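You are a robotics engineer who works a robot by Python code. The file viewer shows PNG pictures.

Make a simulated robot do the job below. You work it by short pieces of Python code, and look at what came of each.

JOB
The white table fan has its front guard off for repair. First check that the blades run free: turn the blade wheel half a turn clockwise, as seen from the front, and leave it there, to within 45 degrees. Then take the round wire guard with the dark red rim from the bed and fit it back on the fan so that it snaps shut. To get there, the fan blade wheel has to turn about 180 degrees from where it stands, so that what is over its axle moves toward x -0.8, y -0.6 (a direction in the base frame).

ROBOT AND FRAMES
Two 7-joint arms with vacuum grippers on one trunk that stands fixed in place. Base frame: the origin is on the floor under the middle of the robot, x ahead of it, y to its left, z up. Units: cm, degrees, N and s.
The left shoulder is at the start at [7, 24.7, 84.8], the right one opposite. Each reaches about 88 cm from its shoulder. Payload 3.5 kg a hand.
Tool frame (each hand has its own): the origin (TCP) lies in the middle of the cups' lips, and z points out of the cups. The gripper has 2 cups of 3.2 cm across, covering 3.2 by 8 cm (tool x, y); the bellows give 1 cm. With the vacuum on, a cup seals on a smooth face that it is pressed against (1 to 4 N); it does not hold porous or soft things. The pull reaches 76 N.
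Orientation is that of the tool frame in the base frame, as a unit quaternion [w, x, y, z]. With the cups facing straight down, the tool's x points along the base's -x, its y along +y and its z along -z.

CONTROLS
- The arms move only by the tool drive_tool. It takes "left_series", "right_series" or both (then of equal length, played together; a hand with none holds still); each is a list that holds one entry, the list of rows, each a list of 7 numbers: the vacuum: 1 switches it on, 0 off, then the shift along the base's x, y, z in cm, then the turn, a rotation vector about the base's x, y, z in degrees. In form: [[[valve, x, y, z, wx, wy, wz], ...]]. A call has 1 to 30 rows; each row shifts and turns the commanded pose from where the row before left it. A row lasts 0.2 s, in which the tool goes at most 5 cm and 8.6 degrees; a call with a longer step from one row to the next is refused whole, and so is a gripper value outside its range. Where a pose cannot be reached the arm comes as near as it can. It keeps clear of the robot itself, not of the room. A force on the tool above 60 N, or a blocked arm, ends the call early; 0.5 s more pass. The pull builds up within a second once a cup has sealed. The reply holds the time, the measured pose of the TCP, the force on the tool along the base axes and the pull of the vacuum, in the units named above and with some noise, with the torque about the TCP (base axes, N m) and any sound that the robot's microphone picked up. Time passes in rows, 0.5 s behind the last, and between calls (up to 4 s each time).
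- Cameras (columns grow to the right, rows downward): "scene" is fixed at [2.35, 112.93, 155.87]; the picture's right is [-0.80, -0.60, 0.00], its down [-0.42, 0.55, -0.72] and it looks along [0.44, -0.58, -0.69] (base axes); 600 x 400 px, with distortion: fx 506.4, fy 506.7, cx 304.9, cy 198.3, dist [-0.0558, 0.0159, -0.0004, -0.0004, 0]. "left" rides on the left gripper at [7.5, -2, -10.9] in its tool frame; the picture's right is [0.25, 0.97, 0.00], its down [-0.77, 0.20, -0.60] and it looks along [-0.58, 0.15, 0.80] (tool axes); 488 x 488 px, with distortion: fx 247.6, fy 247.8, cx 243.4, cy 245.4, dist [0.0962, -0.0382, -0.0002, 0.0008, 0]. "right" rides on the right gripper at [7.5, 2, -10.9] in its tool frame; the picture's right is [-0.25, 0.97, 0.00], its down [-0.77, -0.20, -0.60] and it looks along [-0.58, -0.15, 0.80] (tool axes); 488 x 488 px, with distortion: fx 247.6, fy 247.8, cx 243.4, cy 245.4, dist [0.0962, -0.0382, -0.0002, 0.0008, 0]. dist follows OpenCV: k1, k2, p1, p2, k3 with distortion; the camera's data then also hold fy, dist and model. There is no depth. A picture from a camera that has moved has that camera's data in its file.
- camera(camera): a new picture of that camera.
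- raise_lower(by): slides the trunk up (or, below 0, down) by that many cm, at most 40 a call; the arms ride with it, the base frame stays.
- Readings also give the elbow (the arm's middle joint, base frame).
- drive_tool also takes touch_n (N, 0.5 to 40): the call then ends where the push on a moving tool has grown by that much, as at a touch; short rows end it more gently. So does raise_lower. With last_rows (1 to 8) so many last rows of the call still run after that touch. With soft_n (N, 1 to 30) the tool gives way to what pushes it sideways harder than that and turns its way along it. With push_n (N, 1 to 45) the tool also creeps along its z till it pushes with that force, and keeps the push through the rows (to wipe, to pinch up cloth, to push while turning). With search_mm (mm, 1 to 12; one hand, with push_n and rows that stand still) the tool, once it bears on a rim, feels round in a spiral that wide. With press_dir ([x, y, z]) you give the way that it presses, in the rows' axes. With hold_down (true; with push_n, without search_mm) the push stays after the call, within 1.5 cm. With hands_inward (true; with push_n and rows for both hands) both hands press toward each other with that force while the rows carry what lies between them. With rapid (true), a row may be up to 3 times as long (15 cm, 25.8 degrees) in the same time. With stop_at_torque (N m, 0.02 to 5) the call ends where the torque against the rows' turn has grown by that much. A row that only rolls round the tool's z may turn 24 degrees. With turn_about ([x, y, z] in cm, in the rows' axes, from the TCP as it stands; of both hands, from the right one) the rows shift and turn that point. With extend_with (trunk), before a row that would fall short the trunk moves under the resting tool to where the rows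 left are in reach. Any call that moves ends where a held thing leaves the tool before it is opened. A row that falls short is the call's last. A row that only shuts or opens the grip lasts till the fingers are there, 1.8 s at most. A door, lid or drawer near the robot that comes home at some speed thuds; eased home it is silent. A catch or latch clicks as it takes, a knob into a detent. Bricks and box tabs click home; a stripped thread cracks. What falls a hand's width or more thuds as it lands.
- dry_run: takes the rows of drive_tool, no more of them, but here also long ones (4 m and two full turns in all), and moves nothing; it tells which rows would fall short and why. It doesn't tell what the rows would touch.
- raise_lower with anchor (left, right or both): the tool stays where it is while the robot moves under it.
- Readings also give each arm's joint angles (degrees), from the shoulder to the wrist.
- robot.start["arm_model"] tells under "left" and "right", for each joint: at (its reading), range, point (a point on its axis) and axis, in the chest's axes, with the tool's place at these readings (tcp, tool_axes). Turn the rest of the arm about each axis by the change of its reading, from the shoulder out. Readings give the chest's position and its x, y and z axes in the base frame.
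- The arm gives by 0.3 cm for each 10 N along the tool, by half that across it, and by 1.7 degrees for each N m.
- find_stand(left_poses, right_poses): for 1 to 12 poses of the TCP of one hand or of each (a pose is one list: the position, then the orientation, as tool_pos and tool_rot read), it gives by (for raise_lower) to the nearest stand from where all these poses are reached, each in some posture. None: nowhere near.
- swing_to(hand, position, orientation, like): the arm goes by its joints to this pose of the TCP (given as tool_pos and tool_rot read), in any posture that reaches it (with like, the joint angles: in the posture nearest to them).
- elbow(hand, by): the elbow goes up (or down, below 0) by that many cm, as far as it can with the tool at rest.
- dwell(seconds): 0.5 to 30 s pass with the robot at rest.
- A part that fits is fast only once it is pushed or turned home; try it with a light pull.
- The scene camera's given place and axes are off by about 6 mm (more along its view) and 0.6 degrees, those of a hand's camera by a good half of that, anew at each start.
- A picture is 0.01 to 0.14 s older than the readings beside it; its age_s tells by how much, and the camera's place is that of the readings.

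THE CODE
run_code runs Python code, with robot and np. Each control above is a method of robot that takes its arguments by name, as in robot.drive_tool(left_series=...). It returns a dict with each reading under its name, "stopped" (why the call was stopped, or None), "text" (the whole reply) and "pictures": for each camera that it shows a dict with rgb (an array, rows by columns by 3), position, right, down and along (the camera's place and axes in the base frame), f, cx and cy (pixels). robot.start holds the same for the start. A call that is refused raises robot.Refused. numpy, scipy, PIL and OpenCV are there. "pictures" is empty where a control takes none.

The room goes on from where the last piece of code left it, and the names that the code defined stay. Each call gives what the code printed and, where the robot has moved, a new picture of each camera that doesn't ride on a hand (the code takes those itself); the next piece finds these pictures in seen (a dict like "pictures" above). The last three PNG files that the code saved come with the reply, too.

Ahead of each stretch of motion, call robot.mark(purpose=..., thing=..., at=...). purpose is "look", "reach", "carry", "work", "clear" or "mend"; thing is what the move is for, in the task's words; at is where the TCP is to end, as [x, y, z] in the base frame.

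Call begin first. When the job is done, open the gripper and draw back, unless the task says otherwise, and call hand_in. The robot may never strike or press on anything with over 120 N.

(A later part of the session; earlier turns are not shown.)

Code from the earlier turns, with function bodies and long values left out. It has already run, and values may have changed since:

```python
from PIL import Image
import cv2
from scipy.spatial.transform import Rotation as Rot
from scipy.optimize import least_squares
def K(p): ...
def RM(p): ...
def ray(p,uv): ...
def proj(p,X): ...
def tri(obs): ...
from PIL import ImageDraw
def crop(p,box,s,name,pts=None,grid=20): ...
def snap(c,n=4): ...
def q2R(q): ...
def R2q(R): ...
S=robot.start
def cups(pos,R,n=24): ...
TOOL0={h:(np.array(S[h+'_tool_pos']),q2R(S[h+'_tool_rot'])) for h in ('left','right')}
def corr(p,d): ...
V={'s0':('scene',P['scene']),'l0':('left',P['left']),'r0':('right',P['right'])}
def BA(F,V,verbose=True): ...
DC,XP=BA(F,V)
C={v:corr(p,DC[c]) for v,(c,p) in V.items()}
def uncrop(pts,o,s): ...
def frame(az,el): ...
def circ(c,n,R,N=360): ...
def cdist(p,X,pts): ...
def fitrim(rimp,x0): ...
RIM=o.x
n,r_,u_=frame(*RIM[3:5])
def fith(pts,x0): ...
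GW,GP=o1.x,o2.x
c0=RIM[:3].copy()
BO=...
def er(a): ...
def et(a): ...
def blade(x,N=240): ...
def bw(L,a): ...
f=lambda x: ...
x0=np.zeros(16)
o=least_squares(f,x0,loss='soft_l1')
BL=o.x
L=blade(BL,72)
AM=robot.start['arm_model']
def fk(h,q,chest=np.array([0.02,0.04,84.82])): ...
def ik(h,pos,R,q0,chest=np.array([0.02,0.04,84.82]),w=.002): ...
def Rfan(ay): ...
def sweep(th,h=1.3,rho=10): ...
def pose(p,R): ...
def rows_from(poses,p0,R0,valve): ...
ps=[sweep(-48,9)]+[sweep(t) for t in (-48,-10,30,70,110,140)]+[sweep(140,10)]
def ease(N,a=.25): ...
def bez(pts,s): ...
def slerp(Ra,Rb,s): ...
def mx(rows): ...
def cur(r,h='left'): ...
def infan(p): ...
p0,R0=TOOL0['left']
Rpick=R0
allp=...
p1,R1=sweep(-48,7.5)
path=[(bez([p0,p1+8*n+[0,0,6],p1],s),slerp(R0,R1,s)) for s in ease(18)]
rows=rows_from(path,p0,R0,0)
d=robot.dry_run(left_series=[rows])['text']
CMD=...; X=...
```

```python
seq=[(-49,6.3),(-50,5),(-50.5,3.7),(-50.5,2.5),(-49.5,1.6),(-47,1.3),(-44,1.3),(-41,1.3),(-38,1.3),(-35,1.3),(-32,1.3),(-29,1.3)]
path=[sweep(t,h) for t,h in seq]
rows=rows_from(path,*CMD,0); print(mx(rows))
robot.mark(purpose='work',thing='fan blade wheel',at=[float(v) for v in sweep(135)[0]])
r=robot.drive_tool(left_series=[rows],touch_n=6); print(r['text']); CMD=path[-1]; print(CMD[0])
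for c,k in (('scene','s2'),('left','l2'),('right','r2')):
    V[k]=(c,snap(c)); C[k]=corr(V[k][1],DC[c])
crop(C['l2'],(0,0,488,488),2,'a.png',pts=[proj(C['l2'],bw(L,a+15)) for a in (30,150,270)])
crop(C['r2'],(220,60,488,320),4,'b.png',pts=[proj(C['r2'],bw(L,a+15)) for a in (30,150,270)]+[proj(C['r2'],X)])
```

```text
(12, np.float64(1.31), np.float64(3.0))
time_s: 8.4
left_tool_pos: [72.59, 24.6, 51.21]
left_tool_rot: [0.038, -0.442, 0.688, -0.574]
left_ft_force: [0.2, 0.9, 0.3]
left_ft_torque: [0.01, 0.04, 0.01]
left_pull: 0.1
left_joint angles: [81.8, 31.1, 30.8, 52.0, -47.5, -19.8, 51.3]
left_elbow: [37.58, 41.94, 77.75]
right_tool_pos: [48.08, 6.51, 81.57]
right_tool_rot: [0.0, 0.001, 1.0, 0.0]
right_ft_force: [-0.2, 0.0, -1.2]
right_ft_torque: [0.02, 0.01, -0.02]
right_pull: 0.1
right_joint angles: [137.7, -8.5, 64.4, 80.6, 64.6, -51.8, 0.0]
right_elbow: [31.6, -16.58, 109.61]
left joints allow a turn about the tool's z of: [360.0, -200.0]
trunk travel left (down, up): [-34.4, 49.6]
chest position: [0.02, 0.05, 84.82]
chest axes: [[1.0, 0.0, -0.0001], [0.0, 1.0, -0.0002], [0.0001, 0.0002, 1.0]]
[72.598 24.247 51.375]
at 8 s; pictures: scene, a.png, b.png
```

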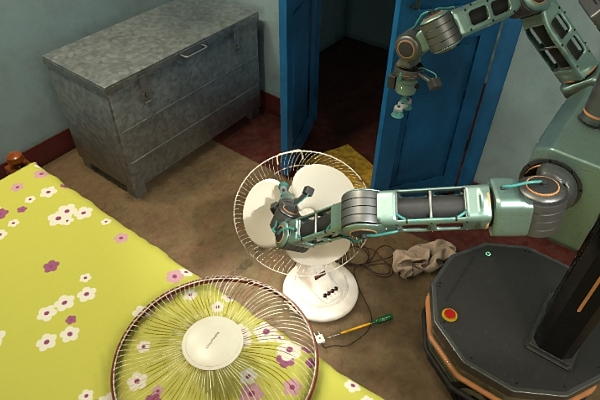

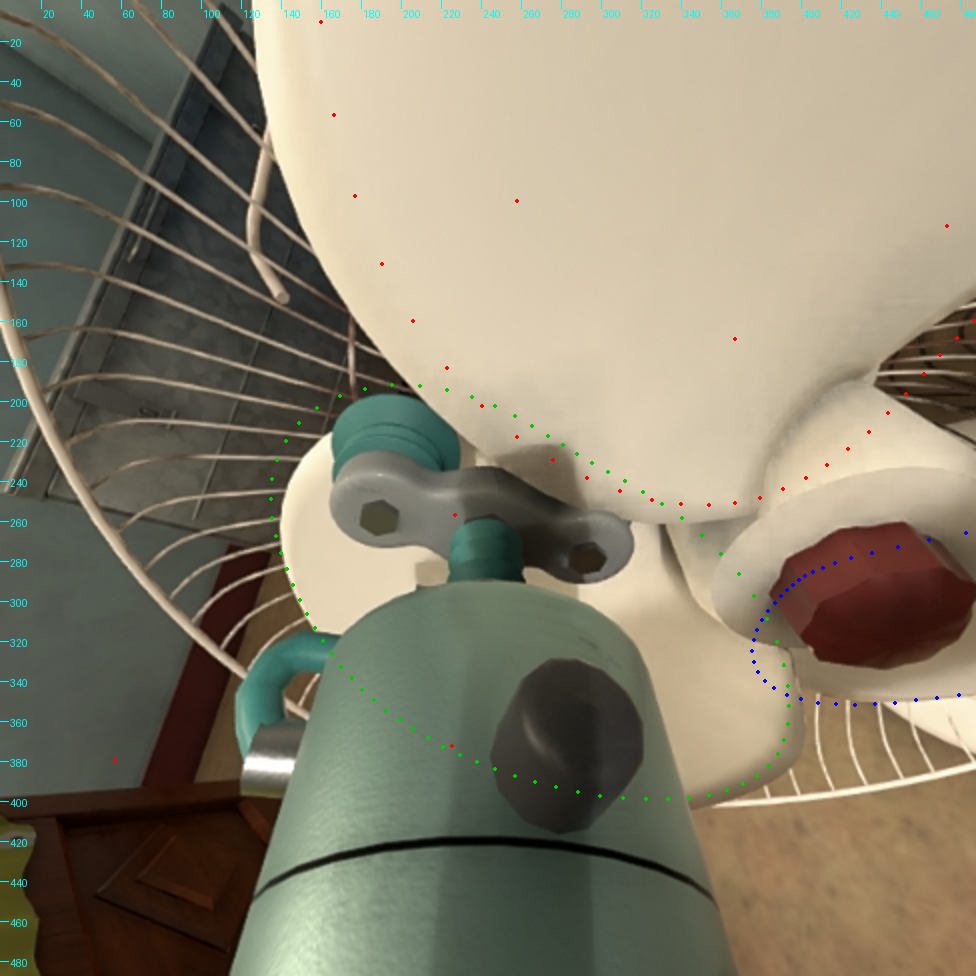

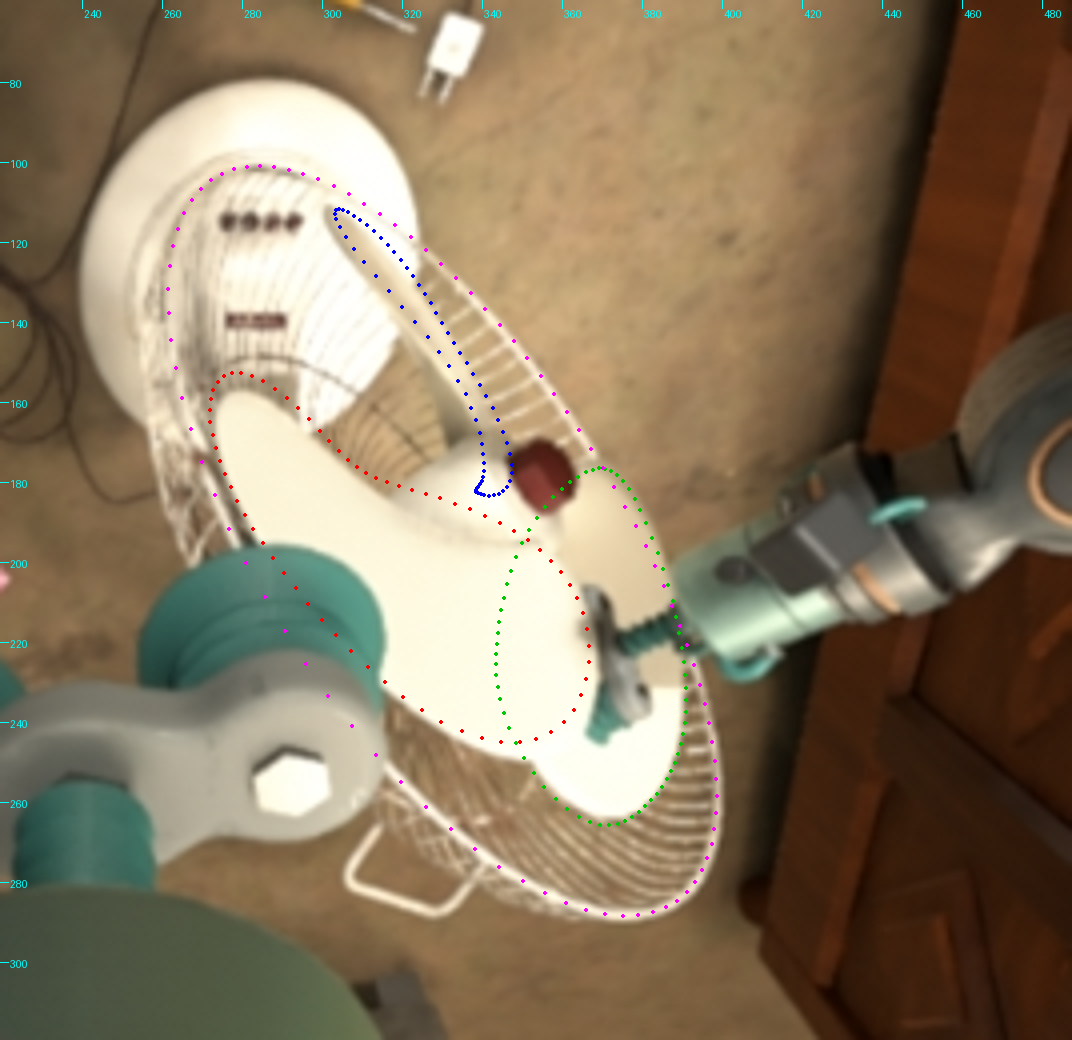

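```python
print(r['stopped']); p,R=cur(r); print(infan(p),np.degrees(np.arctan2(*infan(p)[:2])),np.degrees(Rot.from_matrix(R@CMD[1].T).as_rotvec()))
if r['stopped'] is None:
    path=[sweep(-29+167*s) for s in ease(30,.22)]
    rows=rows_from(path,*CMD,0); print(mx(rows))
    d=robot.dry_run(left_series=[rows])['text']; print(d)
    if 'every row' in d:
        r=robot.drive_tool(left_series=[rows]); print(r['stopped'],r['text']); CMD=path[-1]; print(CMD[0])
        for c,k in (('scene','s3'),('left','l3'),('right','r3')):
            V[k]=(c,snap(c)); C[k]=corr(V[k][1],DC[c])
        crop(C['l3'],(0,0,488,488),2,'a.png')
        crop(C['r3'],(220,60,488,320),4,'b.png',pts=[proj(C['r3'],bw(L,a+180)) for a in (30,150,270)]+[proj(C['r3'],X)])
        crop(C['s3'],(220,135,400,335),4,'c.png',pts=[proj(C['s3'],bw(L,a+180)) for a in (30,150,270)])
```

```text
None
[-5.051  8.493  1.516] -30.738533548273796 [ 0.094 -0.012  0.2  ]
(30, np.float64(1.15), np.float64(6.62))
every row is in reach
None time_s: 14.8
left_tool_pos: [60.11, 21.98, 36.09]
left_tool_rot: [0.576, 0.634, 0.515, -0.028]
left_ft_force: [-0.1, -0.2, 0.5]
left_ft_torque: [-0.04, 0.02, 0.0]
left_pull: 0.2
left_joint angles: [66.6, 18.4, -2.3, 47.7, -72.9, 14.0, -111.1]
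left_elbow: [36.99, 36.27, 68.22]
right_tool_pos: [48.08, 6.5, 81.57]
right_tool_rot: [0.0, 0.001, 1.0, 0.0]
right_ft_force: [0.6, -1.0, -1.0]
right_ft_torque: [-0.01, -0.01, 0.0]
right_pull: 0.0
right_joint angles: [137.7, -8.4, 64.4, 80.6, 64.6, -51.8, 0.0]
right_elbow: [31.6, -16.58, 109.61]
left joints allow a turn about the tool's z of: [140.0, -360.0]
trunk travel left (down, up): [-34.4, 49.6]
chest position: [0.02, 0.04, 84.81]
chest axes: [[1.0, 0.0, -0.0001], [0.0, 1.0, -0.0002], [0.0001, 0.0002, 1.0]]
[60.071 21.811 36.143]
at 15 s; pictures: scene, a.png, b.png, c.png
```

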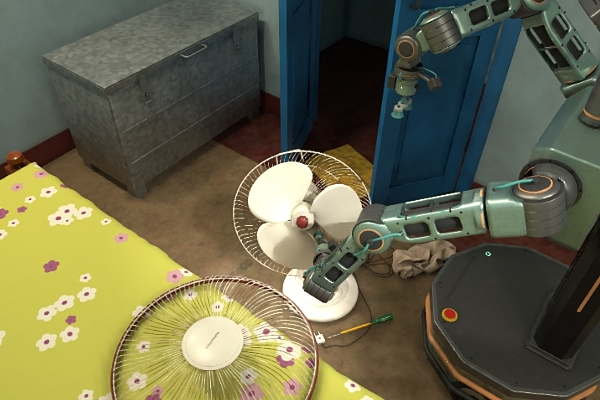

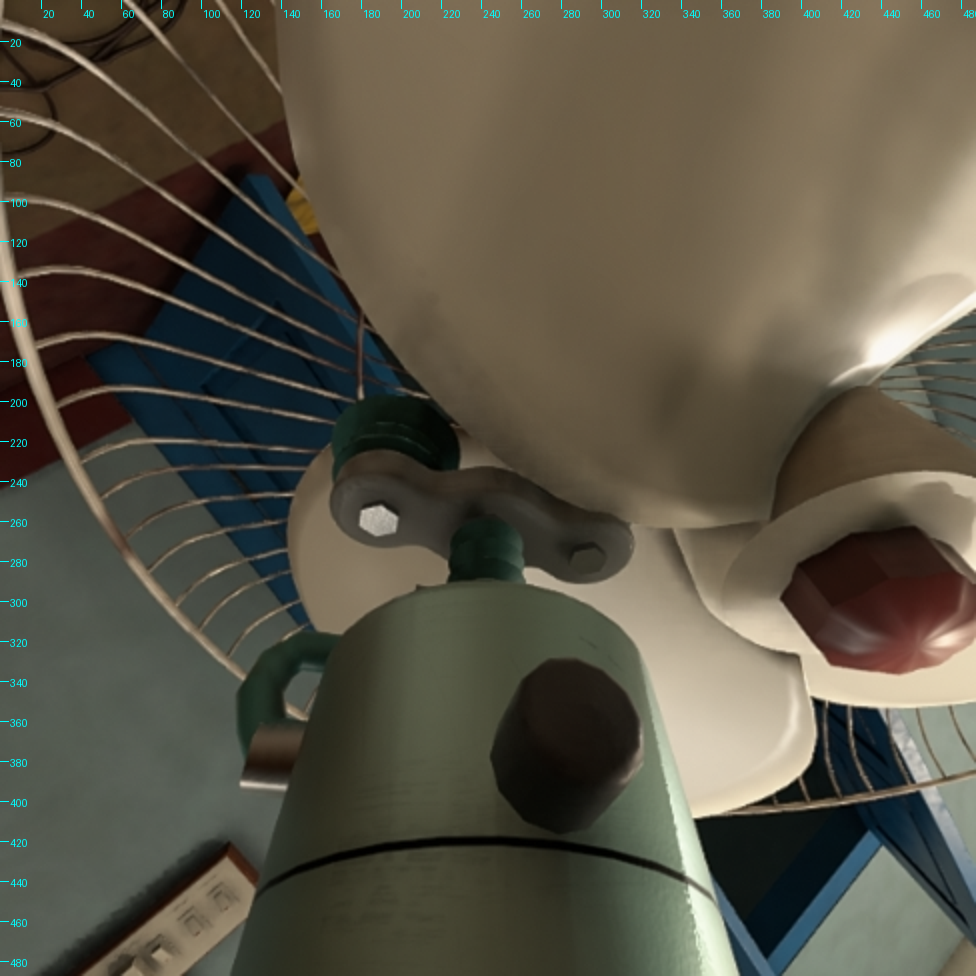

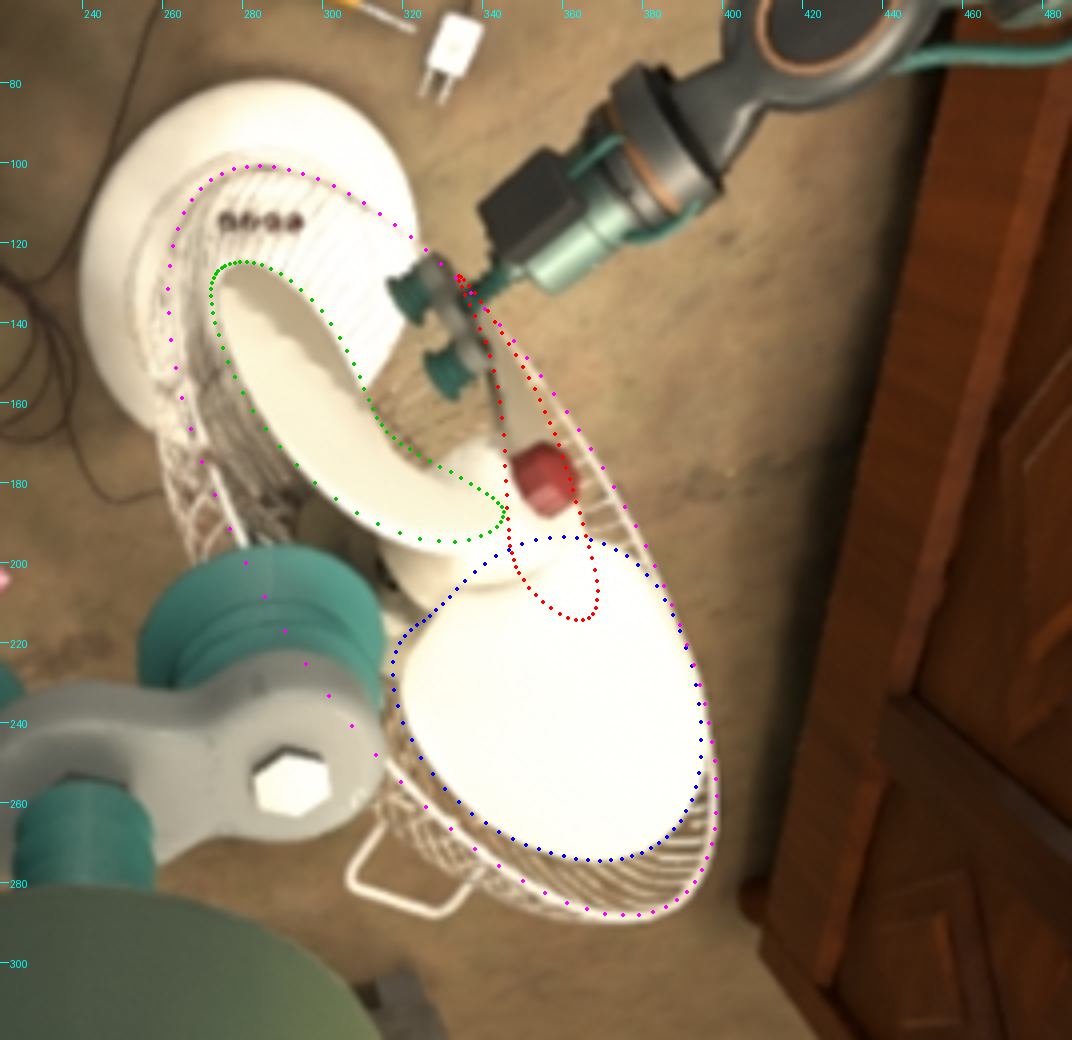

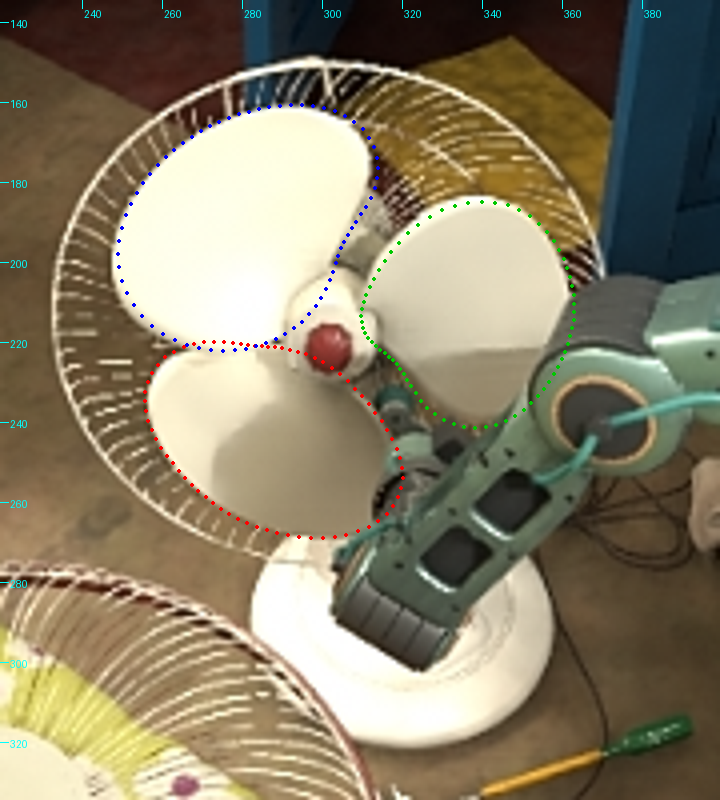

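```python
def onz(p,uv,z): d=ray(p,uv); return p['position']+d*(z-p['position'][2])/d[2]
ta=onz(C['l0'],(452,231),61.95);tb=onz(C['l0'],(423,229.3),61.95);td=(tb-ta)/np.linalg.norm(tb-ta);print(ta,tb,td)
print(onz(C['s0'],(219,331.3),61.95)-onz(C['s0'],(206,347.3),61.95))
gn=np.array([-.006,-.028,1]);gn/=np.linalg.norm(gn)
tup=np.cross(gn,td);tup/=np.linalg.norm(tup)
Rpick=np.c_[np.cross(-tup,-gn),-tup,-gn]; gc=np.array([49.87,78.15,61.97]); print(Rpick)
def clear_pt(p):
    # distance to bed, guard dome, fan head
    db=np.hypot(max(0,56-p[1]),max(0,p[2]-53.5))
    rho=np.hypot(*(p[:2]-gc[:2])); dg=np.hypot(max(0,rho-22.4),max(0,p[2]-62))
    f=infan(p); df=np.hypot(max(0,np.hypot(*f[:2])-22),max(0,f[2]-4.5))
    return np.array([db,dg,df])
def simpath(path,q):
    for p,R in path:
        q,e=ik('left',p,R,q,w=.006); J=fk('left',q)[2]
        sph=[(p+R@[0,2.4,-1.3],2),(p+R@[0,-2.4,-1.3],2),(p+R@[7.5,-2,-11.5],3),(p+R@[0,0,-10],5),(J[5],5.5),(J[4],6),((J[4]+J[3])/2,6),(J[3],7)]
        cl=np.min([clear_pt(c)-rad for c,rad in sph],0)
        print(p.round(1),q.round(0),round(e,2),cl.round(1))
    return q
pre=gc+6*gn
a,Ra=sweep(131,7)
head=[sweep(136,1.4),sweep(133,2.2),sweep(131.5,4.2),(a,Ra)]
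N=26; t=(np.arange(N)+.5)/N; v=np.minimum(1,.75+t*2)*np.sin(np.minimum(1,(1-t)/.3)*np.pi/2); ss=np.cumsum(v)/v.sum()
ctrl=[a,a+10*n+[0,0,2],[50,36,72],[50,66,78],pre]
uu=np.linspace(0,1,400); pp=np.array([bez(ctrl,u) for u in uu]); al=np.r_[0,np.cumsum(np.linalg.norm(np.diff(pp,axis=0),axis=1))]
path=head+[(bez(ctrl,np.interp(s*al[-1],al,uu)),slerp(Ra,Rpick,e)) for s,e in zip(ss,ease(N,.2))]
rows=rows_from(path,*CMD,0); print(mx(rows))
simpath(path,np.array(r['left_joint angles']))
print(robot.dry_run(left_series=[rows])['text'])
```

```text
[49.477 80.442 61.95 ] [50.265 76.056 61.95 ] [ 0.177 -0.984  0.   ]
[ 0.495 -4.367  0.   ]
[[ 0.177 -0.984  0.006]
 [-0.984 -0.177  0.028]
 [-0.026 -0.011 -1.   ]]
(30, np.float64(3.03), np.float64(7.58))
[59.9 21.7 36.4] [  68.   18.   -2.   51.  -73.   14. -111.] 0.0 [ 7.4  7.3 -2. ]
[59.2 22.  37. ] [  70.   19.   -2.   55.  -74.   14. -110.] 0.0 [ 7.1  7.  -2. ]
[58.  23.3 37.9] [  71.   21.   -4.   59.  -76.   14. -112.] 0.0 [ 5.7  5.8 -1. ]
[56.4 25.4 38.9] [  73.   23.   -5.   63.  -79.   13. -115.] 0.0 [3.6 4.1 1.8]
[55.3 26.9 40.3] [  76.   25.   -7.   67.  -81.   11. -118.] 0.0 [2.  2.7 4. ]
[54.4 28.4 42.3] [  79.   26.  -10.   71.  -83.    8. -121.] 0.0 [0.2 1.2 6.2]
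[53.6 29.8 44.7] [  83.   28.  -12.   74.  -84.    2. -126.] 0.0 [-1.4 -0.4  8.4]
[52.9 31.3 47.2] [  88.   31.  -14.   76.  -84.   -5. -130.] 0.0 [-1.5 -2.1 10.7]
[52.4 32.8 49.8] [  92.   32.  -16.   77.  -84.  -12. -134.] 0.0 [ 0.6 -3.8 12.8]
[52.  34.4 52.3] [  97.   34.  -18.   77.  -84.  -19. -137.] 0.0 [ 3.2 -4.8 15. ]
[51.6 36.  54.8] [ 101.   35.  -20.   76.  -84.  -26. -140.] 0.0 [ 3.7 -2.  17.2]
[51.3 37.8 57.2] [ 105.   37.  -21.   74.  -84.  -34. -142.] 0.0 [ 4.3 -0.6 19.5]
[51.  39.8 59.5] [ 109.   38.  -21.   71.  -84.  -42. -144.] 0.0 [ 6.4  1.3 21.8]
[50.8 41.9 61.7] [ 112.   41.  -19.   68.  -84.  -50. -146.] 0.0 [ 9.   1.7 24.1]
[50.6 44.1 63.7] [ 114.   44.  -15.   63.  -84.  -60. -147.] 0.0 [11.1  3.7 26.6]
[50.5 46.5 65.6] [ 115.   48.   -8.   59.  -83.  -72. -148.] 0.01 [11.2  5.2 29.1]
[50.4 49.  67.3] [ 116.   52.    0.   56.  -77.  -85. -154.] 0.01 [11.7  4.1 31.6]
[50.2 51.7 68.7] [ 117.   54.    5.   52.  -71.  -94. -162.] 0.01 [12.7  4.3 34.2]
[50.2 54.4 70. ] [ 117.   54.    9.   47.  -67. -102. -171.] 0.0 [14.   5.5 36.8]
[50.1 57.3 70.9] [ 110.   56.   24.   39.  -69. -115. -172.] 0.13 [15.2  6.7 39. ]
[50.  60.2 71.6] [ 112.   56.   18.   38.  -77. -115. -172.] 2.1 [16.1  7.6 40.8]
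[50.  63.2 72. ] [ 114.   56.   14.   36.  -84. -115. -172.] 4.08 [16.7  8.2 42.5]
[50.  66.2 72. ] [ 114.   55.   12.   34.  -84. -115. -172.] 7.73 [16.9  8.4 44.2]
[49.9 69.2 71.7] [ 114.   53.   11.   31.  -84. -115. -172.] 11.95 [16.8  8.3 45.6]
[49.9 71.8 71.1] [ 112.   52.   10.   27.  -84. -115. -172.] 16.21 [16.4  7.9 46.9]
[49.9 74.  70.3] [ 109.   50.    9.   24.  -84. -115. -172.] 20.27 [15.8  7.3 47.8]
[49.9 75.8 69.5] [ 106.   49.    8.   20.  -84. -115. -172.] 23.78 [15.1  6.6 46.9]
[49.8 77.  68.7] [ 104.   47.    8.   16.  -84. -115. -172.] 26.46 [14.4  5.9 45.5]
[49.8 77.7 68.2] [ 101.   46.    7.   13.  -84. -115. -172.] 28.13 [14.   5.5 44.5]
[49.8 78.  68. ] [ 101.   46.    7.   12.  -84. -115. -172.] 28.69 [13.7  5.2 44.2]
left hand would fall short: row 21, 22, 23, 24, 25, 26, 27, 28, 29 (row 21: joint 6, 7 at its end (1 is at the shoulder); short by 3.2 cm and 8.0 degrees; another posture of the arm reaches the last pose; with extend_with the robot looks for a place from which the rows are in reach)
at 15 s; pictures: scene
```

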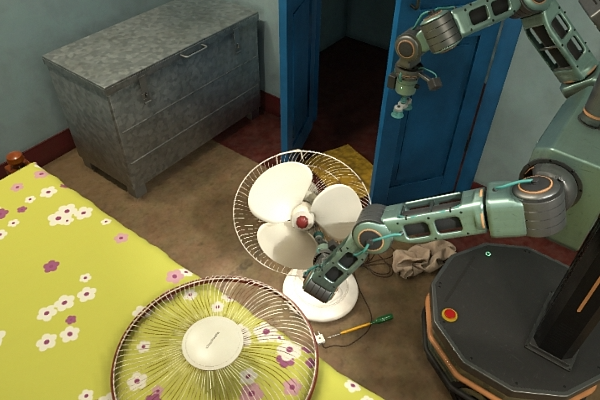

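```python
for uv in [(150,243.5),(100,210),(230,298),(330,365)]: print(onz(C['s0'],uv,51.5))
def plane(p,a,b): m=np.cross(ray(p,a),ray(p,b)); m/=np.linalg.norm(m); return m,m@p['position']
m1,d1=plane(C['l0'],(339,2),(263,218)); m2,d2=plane(C['r0'],(471,5),(412,280))
for x in (40,60,80): print('wood edge',np.linalg.solve(np.array([m1,m2,[1,0,0]]),[d1,d2,x]))
for uv in [(398,2),(355,85)]:
    d=ray(C['l0'],uv); print([ (C['l0']['position']+d*(y-C['l0']['position'][1])/d[1]).round(1) for y in (58,60,62)])
def swingR(a,b):
    ax=np.cross(a,b); return Rot.from_rotvec(ax/np.linalg.norm(ax)*np.arccos(a@b)).as_matrix()
SW=swingR(n,gn)
def ori(s,roll): return slerp(np.eye(3),SW,s)@Rfan(roll)
tf=SW.T@tup; print('text up angle',np.degrees(np.arctan2(tf@r_,tf@u_)))
Rpick=ori(1,282)
ctrl=[a,a+4*n+5*u_,[53,30,72],[50,64,78],pre]
pp=np.array([bez(ctrl,u) for u in uu]); al=np.r_[0,np.cumsum(np.linalg.norm(np.diff(pp,axis=0),axis=1))]
path=head+[(bez(ctrl,np.interp(s*al[-1],al,uu)),ori(e,311-29*e)) for s,e in zip(ss,np.r_[ease(20,.2),np.ones(6)])]
rows=rows_from(path,*CMD,0); print(mx(rows))
q=simpath(path,np.array(r['left_joint angles']))
print(robot.dry_run(left_series=[rows])['text'])
fut=[(gc-.5*gn,Rpick),(gc+[0,-2,8],Rpick),(np.array([52,56,75.]),ori(.75,298)),(c0+17*n+14*u_,ori(.2,330)),(c0+15*n,ori(0,345)),(c0+6*n,ori(0,345))]
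simpath(fut,q)
print(robot.dry_run(left_series=[rows_from(path[1::2]+fut,*CMD,0)])['text'])
```

```text
[89.215 63.365 51.5  ]
[110.763  63.642  51.5  ]
[59.788 63.291 51.5  ]
[29.889 63.157 51.5  ]
wood edge [40.    63.808  7.804]
wood edge [60.    64.108  7.142]
wood edge [80.    64.408  6.479]
[array([28. , 58. , 57.9]), array([27. , 60. , 52.8]), array([26. , 62. , 47.7])]
[array([35.6, 58. , 56.5]), array([35.6, 60. , 51.2]), array([35.7, 62. , 46. ])]
text up angle -63.03996709885839
(30, np.float64(3.1), np.float64(4.5))
[59.9 21.7 36.4] [  68.   18.   -2.   51.  -73.   14. -111.] 0.0 [ 7.4  7.3 -2. ]
[59.2 22.  37. ] [  70.   19.   -2.   55.  -74.   14. -110.] 0.0 [ 7.1  7.  -2. ]
[58.  23.3 37.9] [  71.   21.   -4.   59.  -76.   14. -112.] 0.0 [ 5.7  5.8 -1. ]
[56.4 25.4 38.9] [  73.   23.   -5.   63.  -79.   13. -115.] 0.0 [3.6 4.1 1.8]
[56.  26.  41.2] [  78.   24.   -8.   71.  -79.   12. -117.] 0.0 [3.1 3.7 3.2]
[55.6 26.6 43.8] [  85.   24.  -11.   79.  -78.   11. -118.] 0.0 [2.9 3.5 4.7]
[55.3 27.5 46.6] [  92.   23.  -15.   86.  -76.   10. -117.] 0.0 [4.  3.2 6.4]
[54.9 28.7 49.4] [  99.   22.  -20.   93.  -74.    8. -115.] 0.0 [6.7 3.1 8.4]
[54.6 30.  52.2] [ 106.   21.  -24.   98.  -71.    6. -112.] 0.0 [10.1  4.3 10.4]
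[54.2 31.6 54.9] [ 112.   19.  -28.  101.  -69.    3. -108.] 0.0 [ 9.4  6.7 12.6]
[53.9 33.4 57.4] [ 117.   17.  -32.  103.  -67.   -1. -104.] 0.0 [ 9.2  7.3 14.9]
[53.6 35.3 59.7] [ 122.   16.  -36.  104.  -66.   -5. -100.] 0.0 [10.   5.7 17.3]
[53.2 37.5 61.9] [125.  14. -39. 104. -64.  -9. -96.] 0.0 [11.5  5.  19.8]
[52.9 39.9 63.9] [128.  13. -42. 103. -63. -14. -92.] 0.0 [13.4  5.7 22.3]
[52.6 42.4 65.7] [130.  13. -45. 101. -62. -19. -88.] 0.0 [15.5  7.2 24.9]
[52.2 45.  67.3] [132.  13. -48.  98. -61. -24. -85.] 0.0 [16.3  9.3 27.6]
[51.9 47.8 68.7] [133.  13. -50.  94. -60. -28. -83.] 0.0 [16.2  9.  30.3]
[51.6 50.6 69.9] [133.  14. -52.  90. -58. -33. -80.] 0.0 [16.3  8.3 32.9]
[51.3 53.6 70.8] [133.  16. -53.  86. -57. -37. -78.] 0.0 [16.6  8.2 35.6]
[51.1 56.6 71.5] [132.  17. -54.  81. -56. -41. -76.] 0.0 [17.1  8.6 38.2]
[50.8 59.7 71.9] [131.  19. -55.  76. -54. -45. -75.] 0.0 [17.6  9.1 40.8]
[50.6 62.7 72.1] [130.  22. -55.  71. -53. -48. -74.] 0.0 [17.8  9.3 43.3]
[50.4 65.8 72. ] [128.  26. -55.  64. -51. -52. -74.] 0.0 [17.7  9.2 45.7]
[50.2 68.8 71.6] [127.  31. -52.  57. -50. -55. -74.] 0.0 [17.3  8.8 47.9]
[50.1 71.5 71. ] [125.  37. -48.  49. -48. -60. -75.] 0.0 [16.7  8.2 49.8]
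[49.9 73.8 70.2] [123.  42. -43.  42. -45. -65. -77.] 0.01 [16.   7.5 51.1]
[49.9 75.6 69.4] [119.  46. -37.  35. -41. -70. -80.] 0.01 [15.1  6.6 51.1]
[49.9 77.  68.6] [116.  49. -31.  29. -36. -73. -84.] 0.01 [14.4  5.9 50.9]
[49.8 77.7 68.1] [113.  50. -27.  26. -32. -75. -88.] 0.01 [13.9  5.4 50.6]
[49.8 78.  68. ] [112.  51. -25.  24. -31. -76. -89.] 0.0 [13.7  5.2 50.5]
every row is in reach
[49.9 78.2 61.5] [103.  52. -19.  23. -27. -71. -92.] 0.01 [ 7.2 -1.3 48.7]
[49.9 76.2 70. ] [121.  46. -35.  36. -33. -71. -87.] 0.01 [15.7  7.2 51.4]
[52. 56. 75.] [144.  25. -42.  82. -41. -51. -95.] 0.01 [20.4 11.9 38.2]
[61.  31.9 61.6] [ 121.   28.  -15.   93.  -57.   -9. -127.] 0.01 [11.7  8.6 11.3]
[59.3 34.2 47.8] [  86.   37.   -1.   67.  -75.   -6. -146.] 0.01 [-2.4 -3.6  9.8]
[64.3 27.3 44.7] [  79.   29.    7.   56.  -68.   -2. -141.] 0.0 [2.5 2.3 0.8]
every row is in reach
at 15 s; pictures: scene
```

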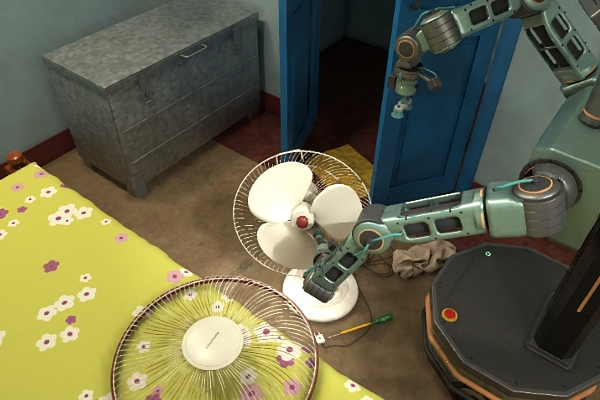

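```python
robot.mark(purpose='reach',thing='round wire guard with the dark red rim',at=[float(v) for v in gc])
r=robot.drive_tool(left_series=[rows]); print(r['stopped'],r['text']); CMD=path[-1]; print(CMD[0])
TP={}
def look(i,r=None):
    for c in ('scene','left','right'):
        k=c[0]+str(i); V[k]=(c,snap(c)); C[k]=corr(V[k][1],DC[c])
    if r: TP[i]=cur(r)
look(4,r)
XG=circ(GW[:3],[*GW[3:5],1],GW[5],120);X2=circ(GP[:3],[*GP[3:5],1],GP[5],40)
def vis(p,X): X=np.atleast_2d(X); d=X-p['position']; return proj(p,X[(d@p['along'])/np.linalg.norm(d,axis=1)>.55])
crop(C['l4'],(0,0,488,488),2,'a.png',pts=[vis(C['l4'],XG),vis(C['l4'],X2),vis(C['l4'],gc)])
crop(C['r4'],(220,60,420,310),4,'b.png',pts=[proj(C['r4'],bw(L,a+180)) for a in (30,150,270)]+[proj(C['r4'],X)])
crop(C['s4'],(220,135,400,335),4,'c.png',pts=[proj(C['s4'],bw(L,a+180)) for a in (30,150,270)]+[proj(C['s4'],X)])
```

```text
None time_s: 21.4
left_tool_pos: [49.93, 78.09, 67.92]
left_tool_rot: [-0.005, 0.536, 0.844, 0.013]
left_ft_force: [0.1, 0.0, -1.5]
left_ft_torque: [0.0, -0.01, 0.0]
left_pull: 0.0
left_joint angles: [111.6, 50.7, -24.1, 24.0, -28.5, -76.7, -91.2]
left_elbow: [28.4, 53.08, 90.4]
right_tool_pos: [48.08, 6.52, 81.57]
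right_tool_rot: [0.0, 0.001, 1.0, 0.0]
right_ft_force: [0.2, -0.4, -0.3]
right_ft_torque: [0.02, 0.04, -0.01]
right_pull: 0.0
right_joint angles: [137.7, -8.4, 64.4, 80.6, 64.6, -51.7, 0.1]
right_elbow: [31.55, -16.71, 109.98]
left joints allow a turn about the tool's z of: [90.0, -320.0]
trunk travel left (down, up): [-34.4, 49.6]
chest position: [0.02, 0.05, 84.85]
chest axes: [[1.0, 0.0001, -0.0002], [-0.0001, 1.0, -0.0003], [0.0002, 0.0003, 1.0]]
[49.834 77.982 67.968]
at 21 s; pictures: scene, a.png, b.png, c.png
```

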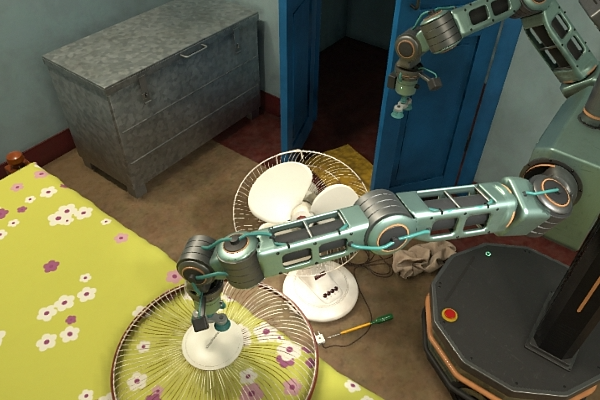

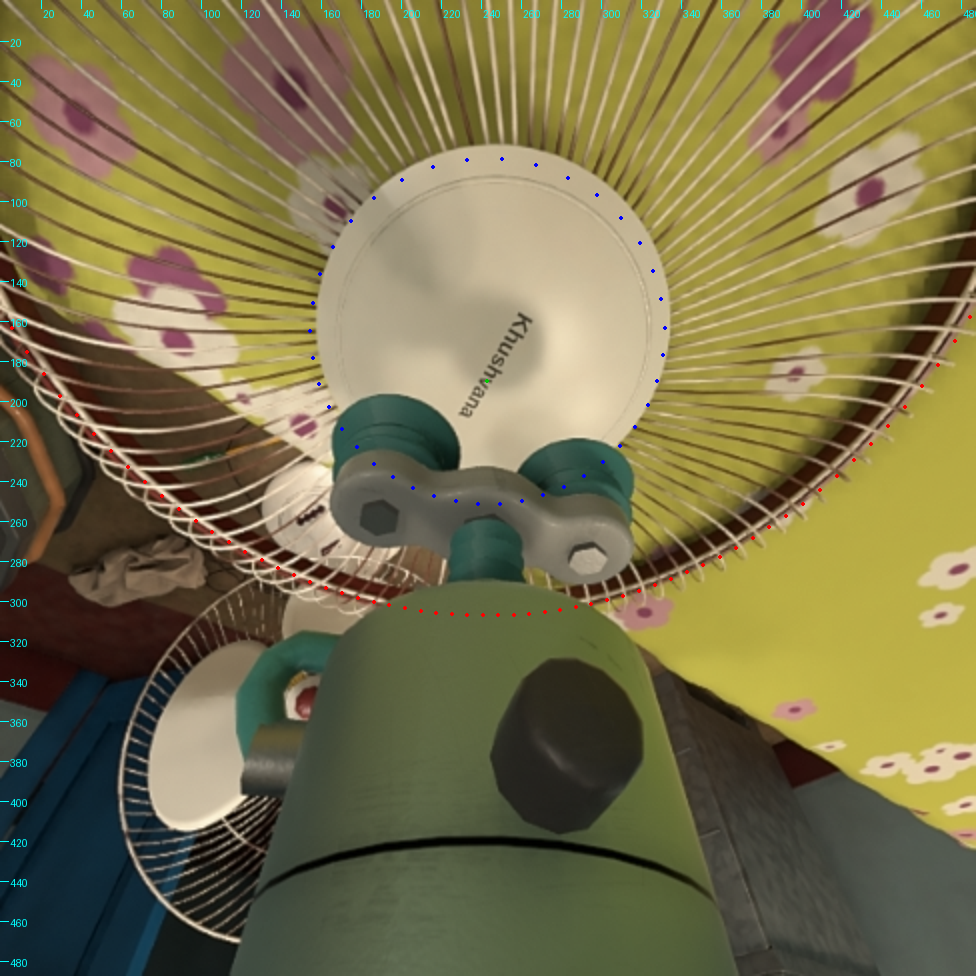

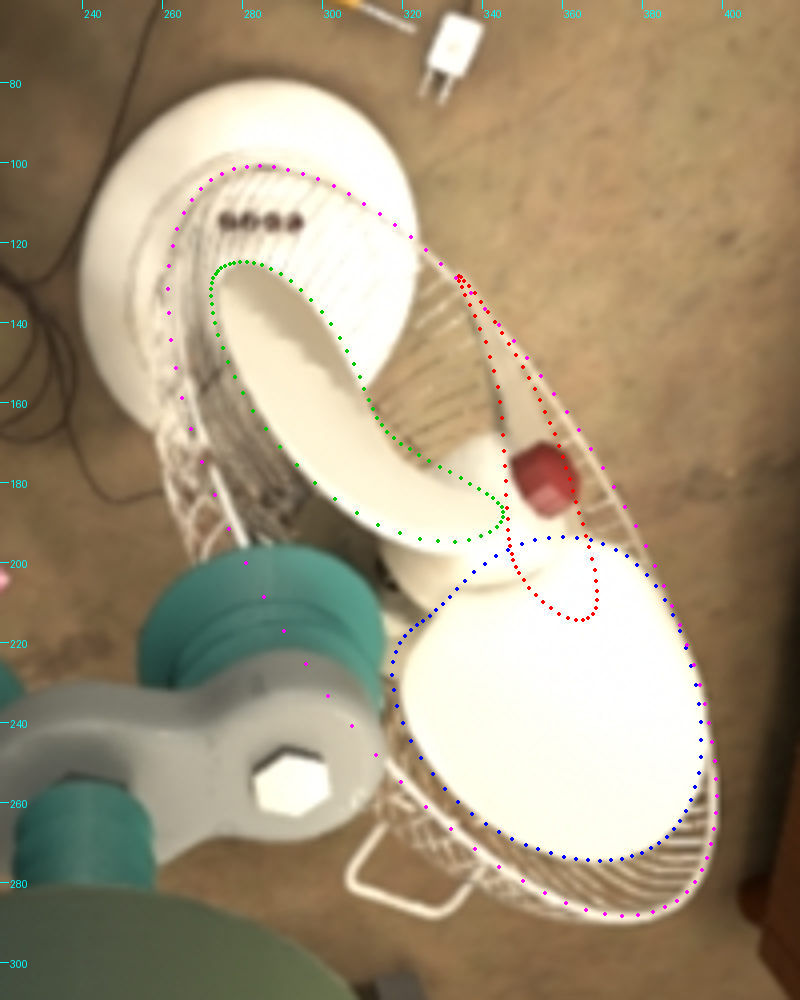

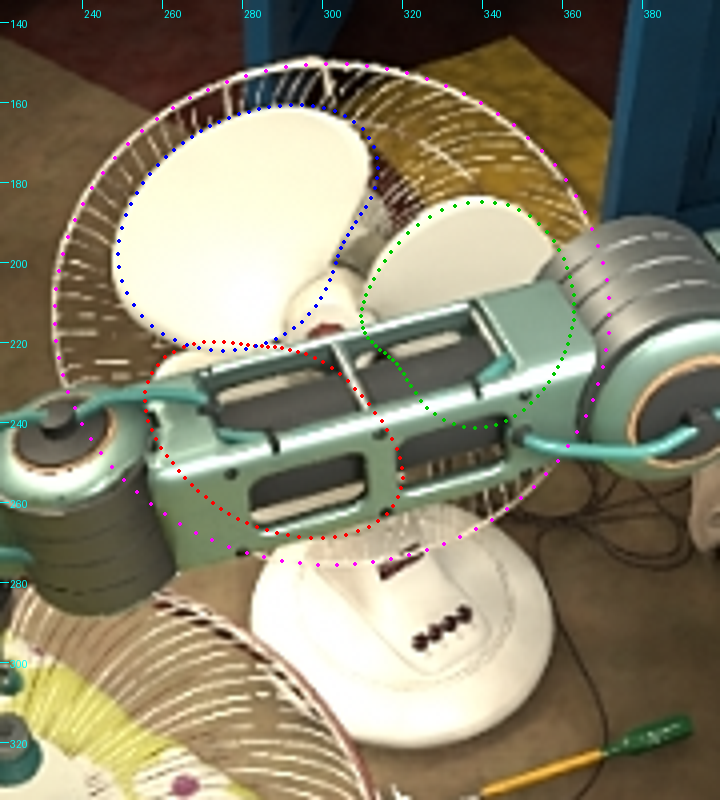

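```python
def sheet(items,name,hw=16,s=7,cols=5):
    W=2*hw*s; rows_=(len(items)+cols-1)//cols; out=Image.new('RGB',(W*cols,W*rows_))
    for i,(v,uv) in enumerate(items):
        M=np.array([[1/s,0,uv[0]-hw+.5/s],[0,1/s,uv[1]-hw+.5/s]])
        t=cv2.warpAffine(V[v][1]['rgb'],M,(W,W),flags=cv2.INTER_CUBIC|cv2.WARP_INVERSE_MAP)
        im=Image.fromarray(t); d=ImageDraw.Draw(im); c=W/2
        d.line([(c-5,c),(c+5,c)],fill=(0,255,255));d.line([(c,c-5),(c,c+5)],fill=(0,255,255)); d.text((3,3),'%d %s %.1f %.1f'%(i,v,*uv),fill=(0,255,255)); d.rectangle([0,0,W-1,W-1],outline=(0,0,0))
        out.paste(im,(i%cols*W,i//cols*W))
    out.save(name)
new={'fl13':(39.5,56.5),'fl14':(145.5,43.5),'fl12':(167,103.5),'fl11':(88,169.7),'fl10':(120.7,198.5),'fl9':(151,212),'fl5':(398,186.3),'fl6':(434.5,95),'fl0':(479,284),'g1':(470,307),'g2':(397,354),'g3':(322,305.5),'g4':(414.7,372.8),'g5':(443,382)}
items=[('l4',uv) for uv in new.values()]+[('l1',(475,423)),('l1',tuple(proj(C['l1'],XP['b1'])[0])),('l1',tuple(proj(C['l1'],XP['b4'])[0])),('l4',tuple(proj(C['l4'],XP['b1'])[0]))]
tR,RR=TOOL0['right']
items+=[('s1',tuple(proj(C['s1'],tR+RR@[0,2.4,0])[0])),('s1',tuple(proj(C['s1'],tR+RR@[0,2.4,-2.58])[0]))]
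t4,R4=TP[4]
items+=[('s4',tuple(proj(C['s4'],t4+R4@[0,-2.4,0])[0])),('s4',tuple(proj(C['s4'],t4+R4@[0,-2.4,-2.58])[0]))]
sheet(items,'a.png')
for k,uv in new.items():
    if k in XP: print(k,proj(C['l4'],XP[k])[0]-uv)
print(proj(C['l1'],XP['plug']),proj(C['l1'],XP['cap']))
crop(C['l4'],(140,55,350,250),5,'b.png',grid=10)
```

```text
fl13 [-2.369  6.348]
fl14 [-2.777  5.599]
fl12 [-2.145  4.236]
fl11 [-1.995  4.469]
fl10 [-1.12   3.162]
fl9 [-1.412  3.663]
fl5 [-3.19   3.538]
fl6 [-3.281  5.591]
fl0 [-2.991  1.987]
[[476.134 421.792]] [[384.588 229.892]]
at 21 s; pictures: a.png, b.png
```

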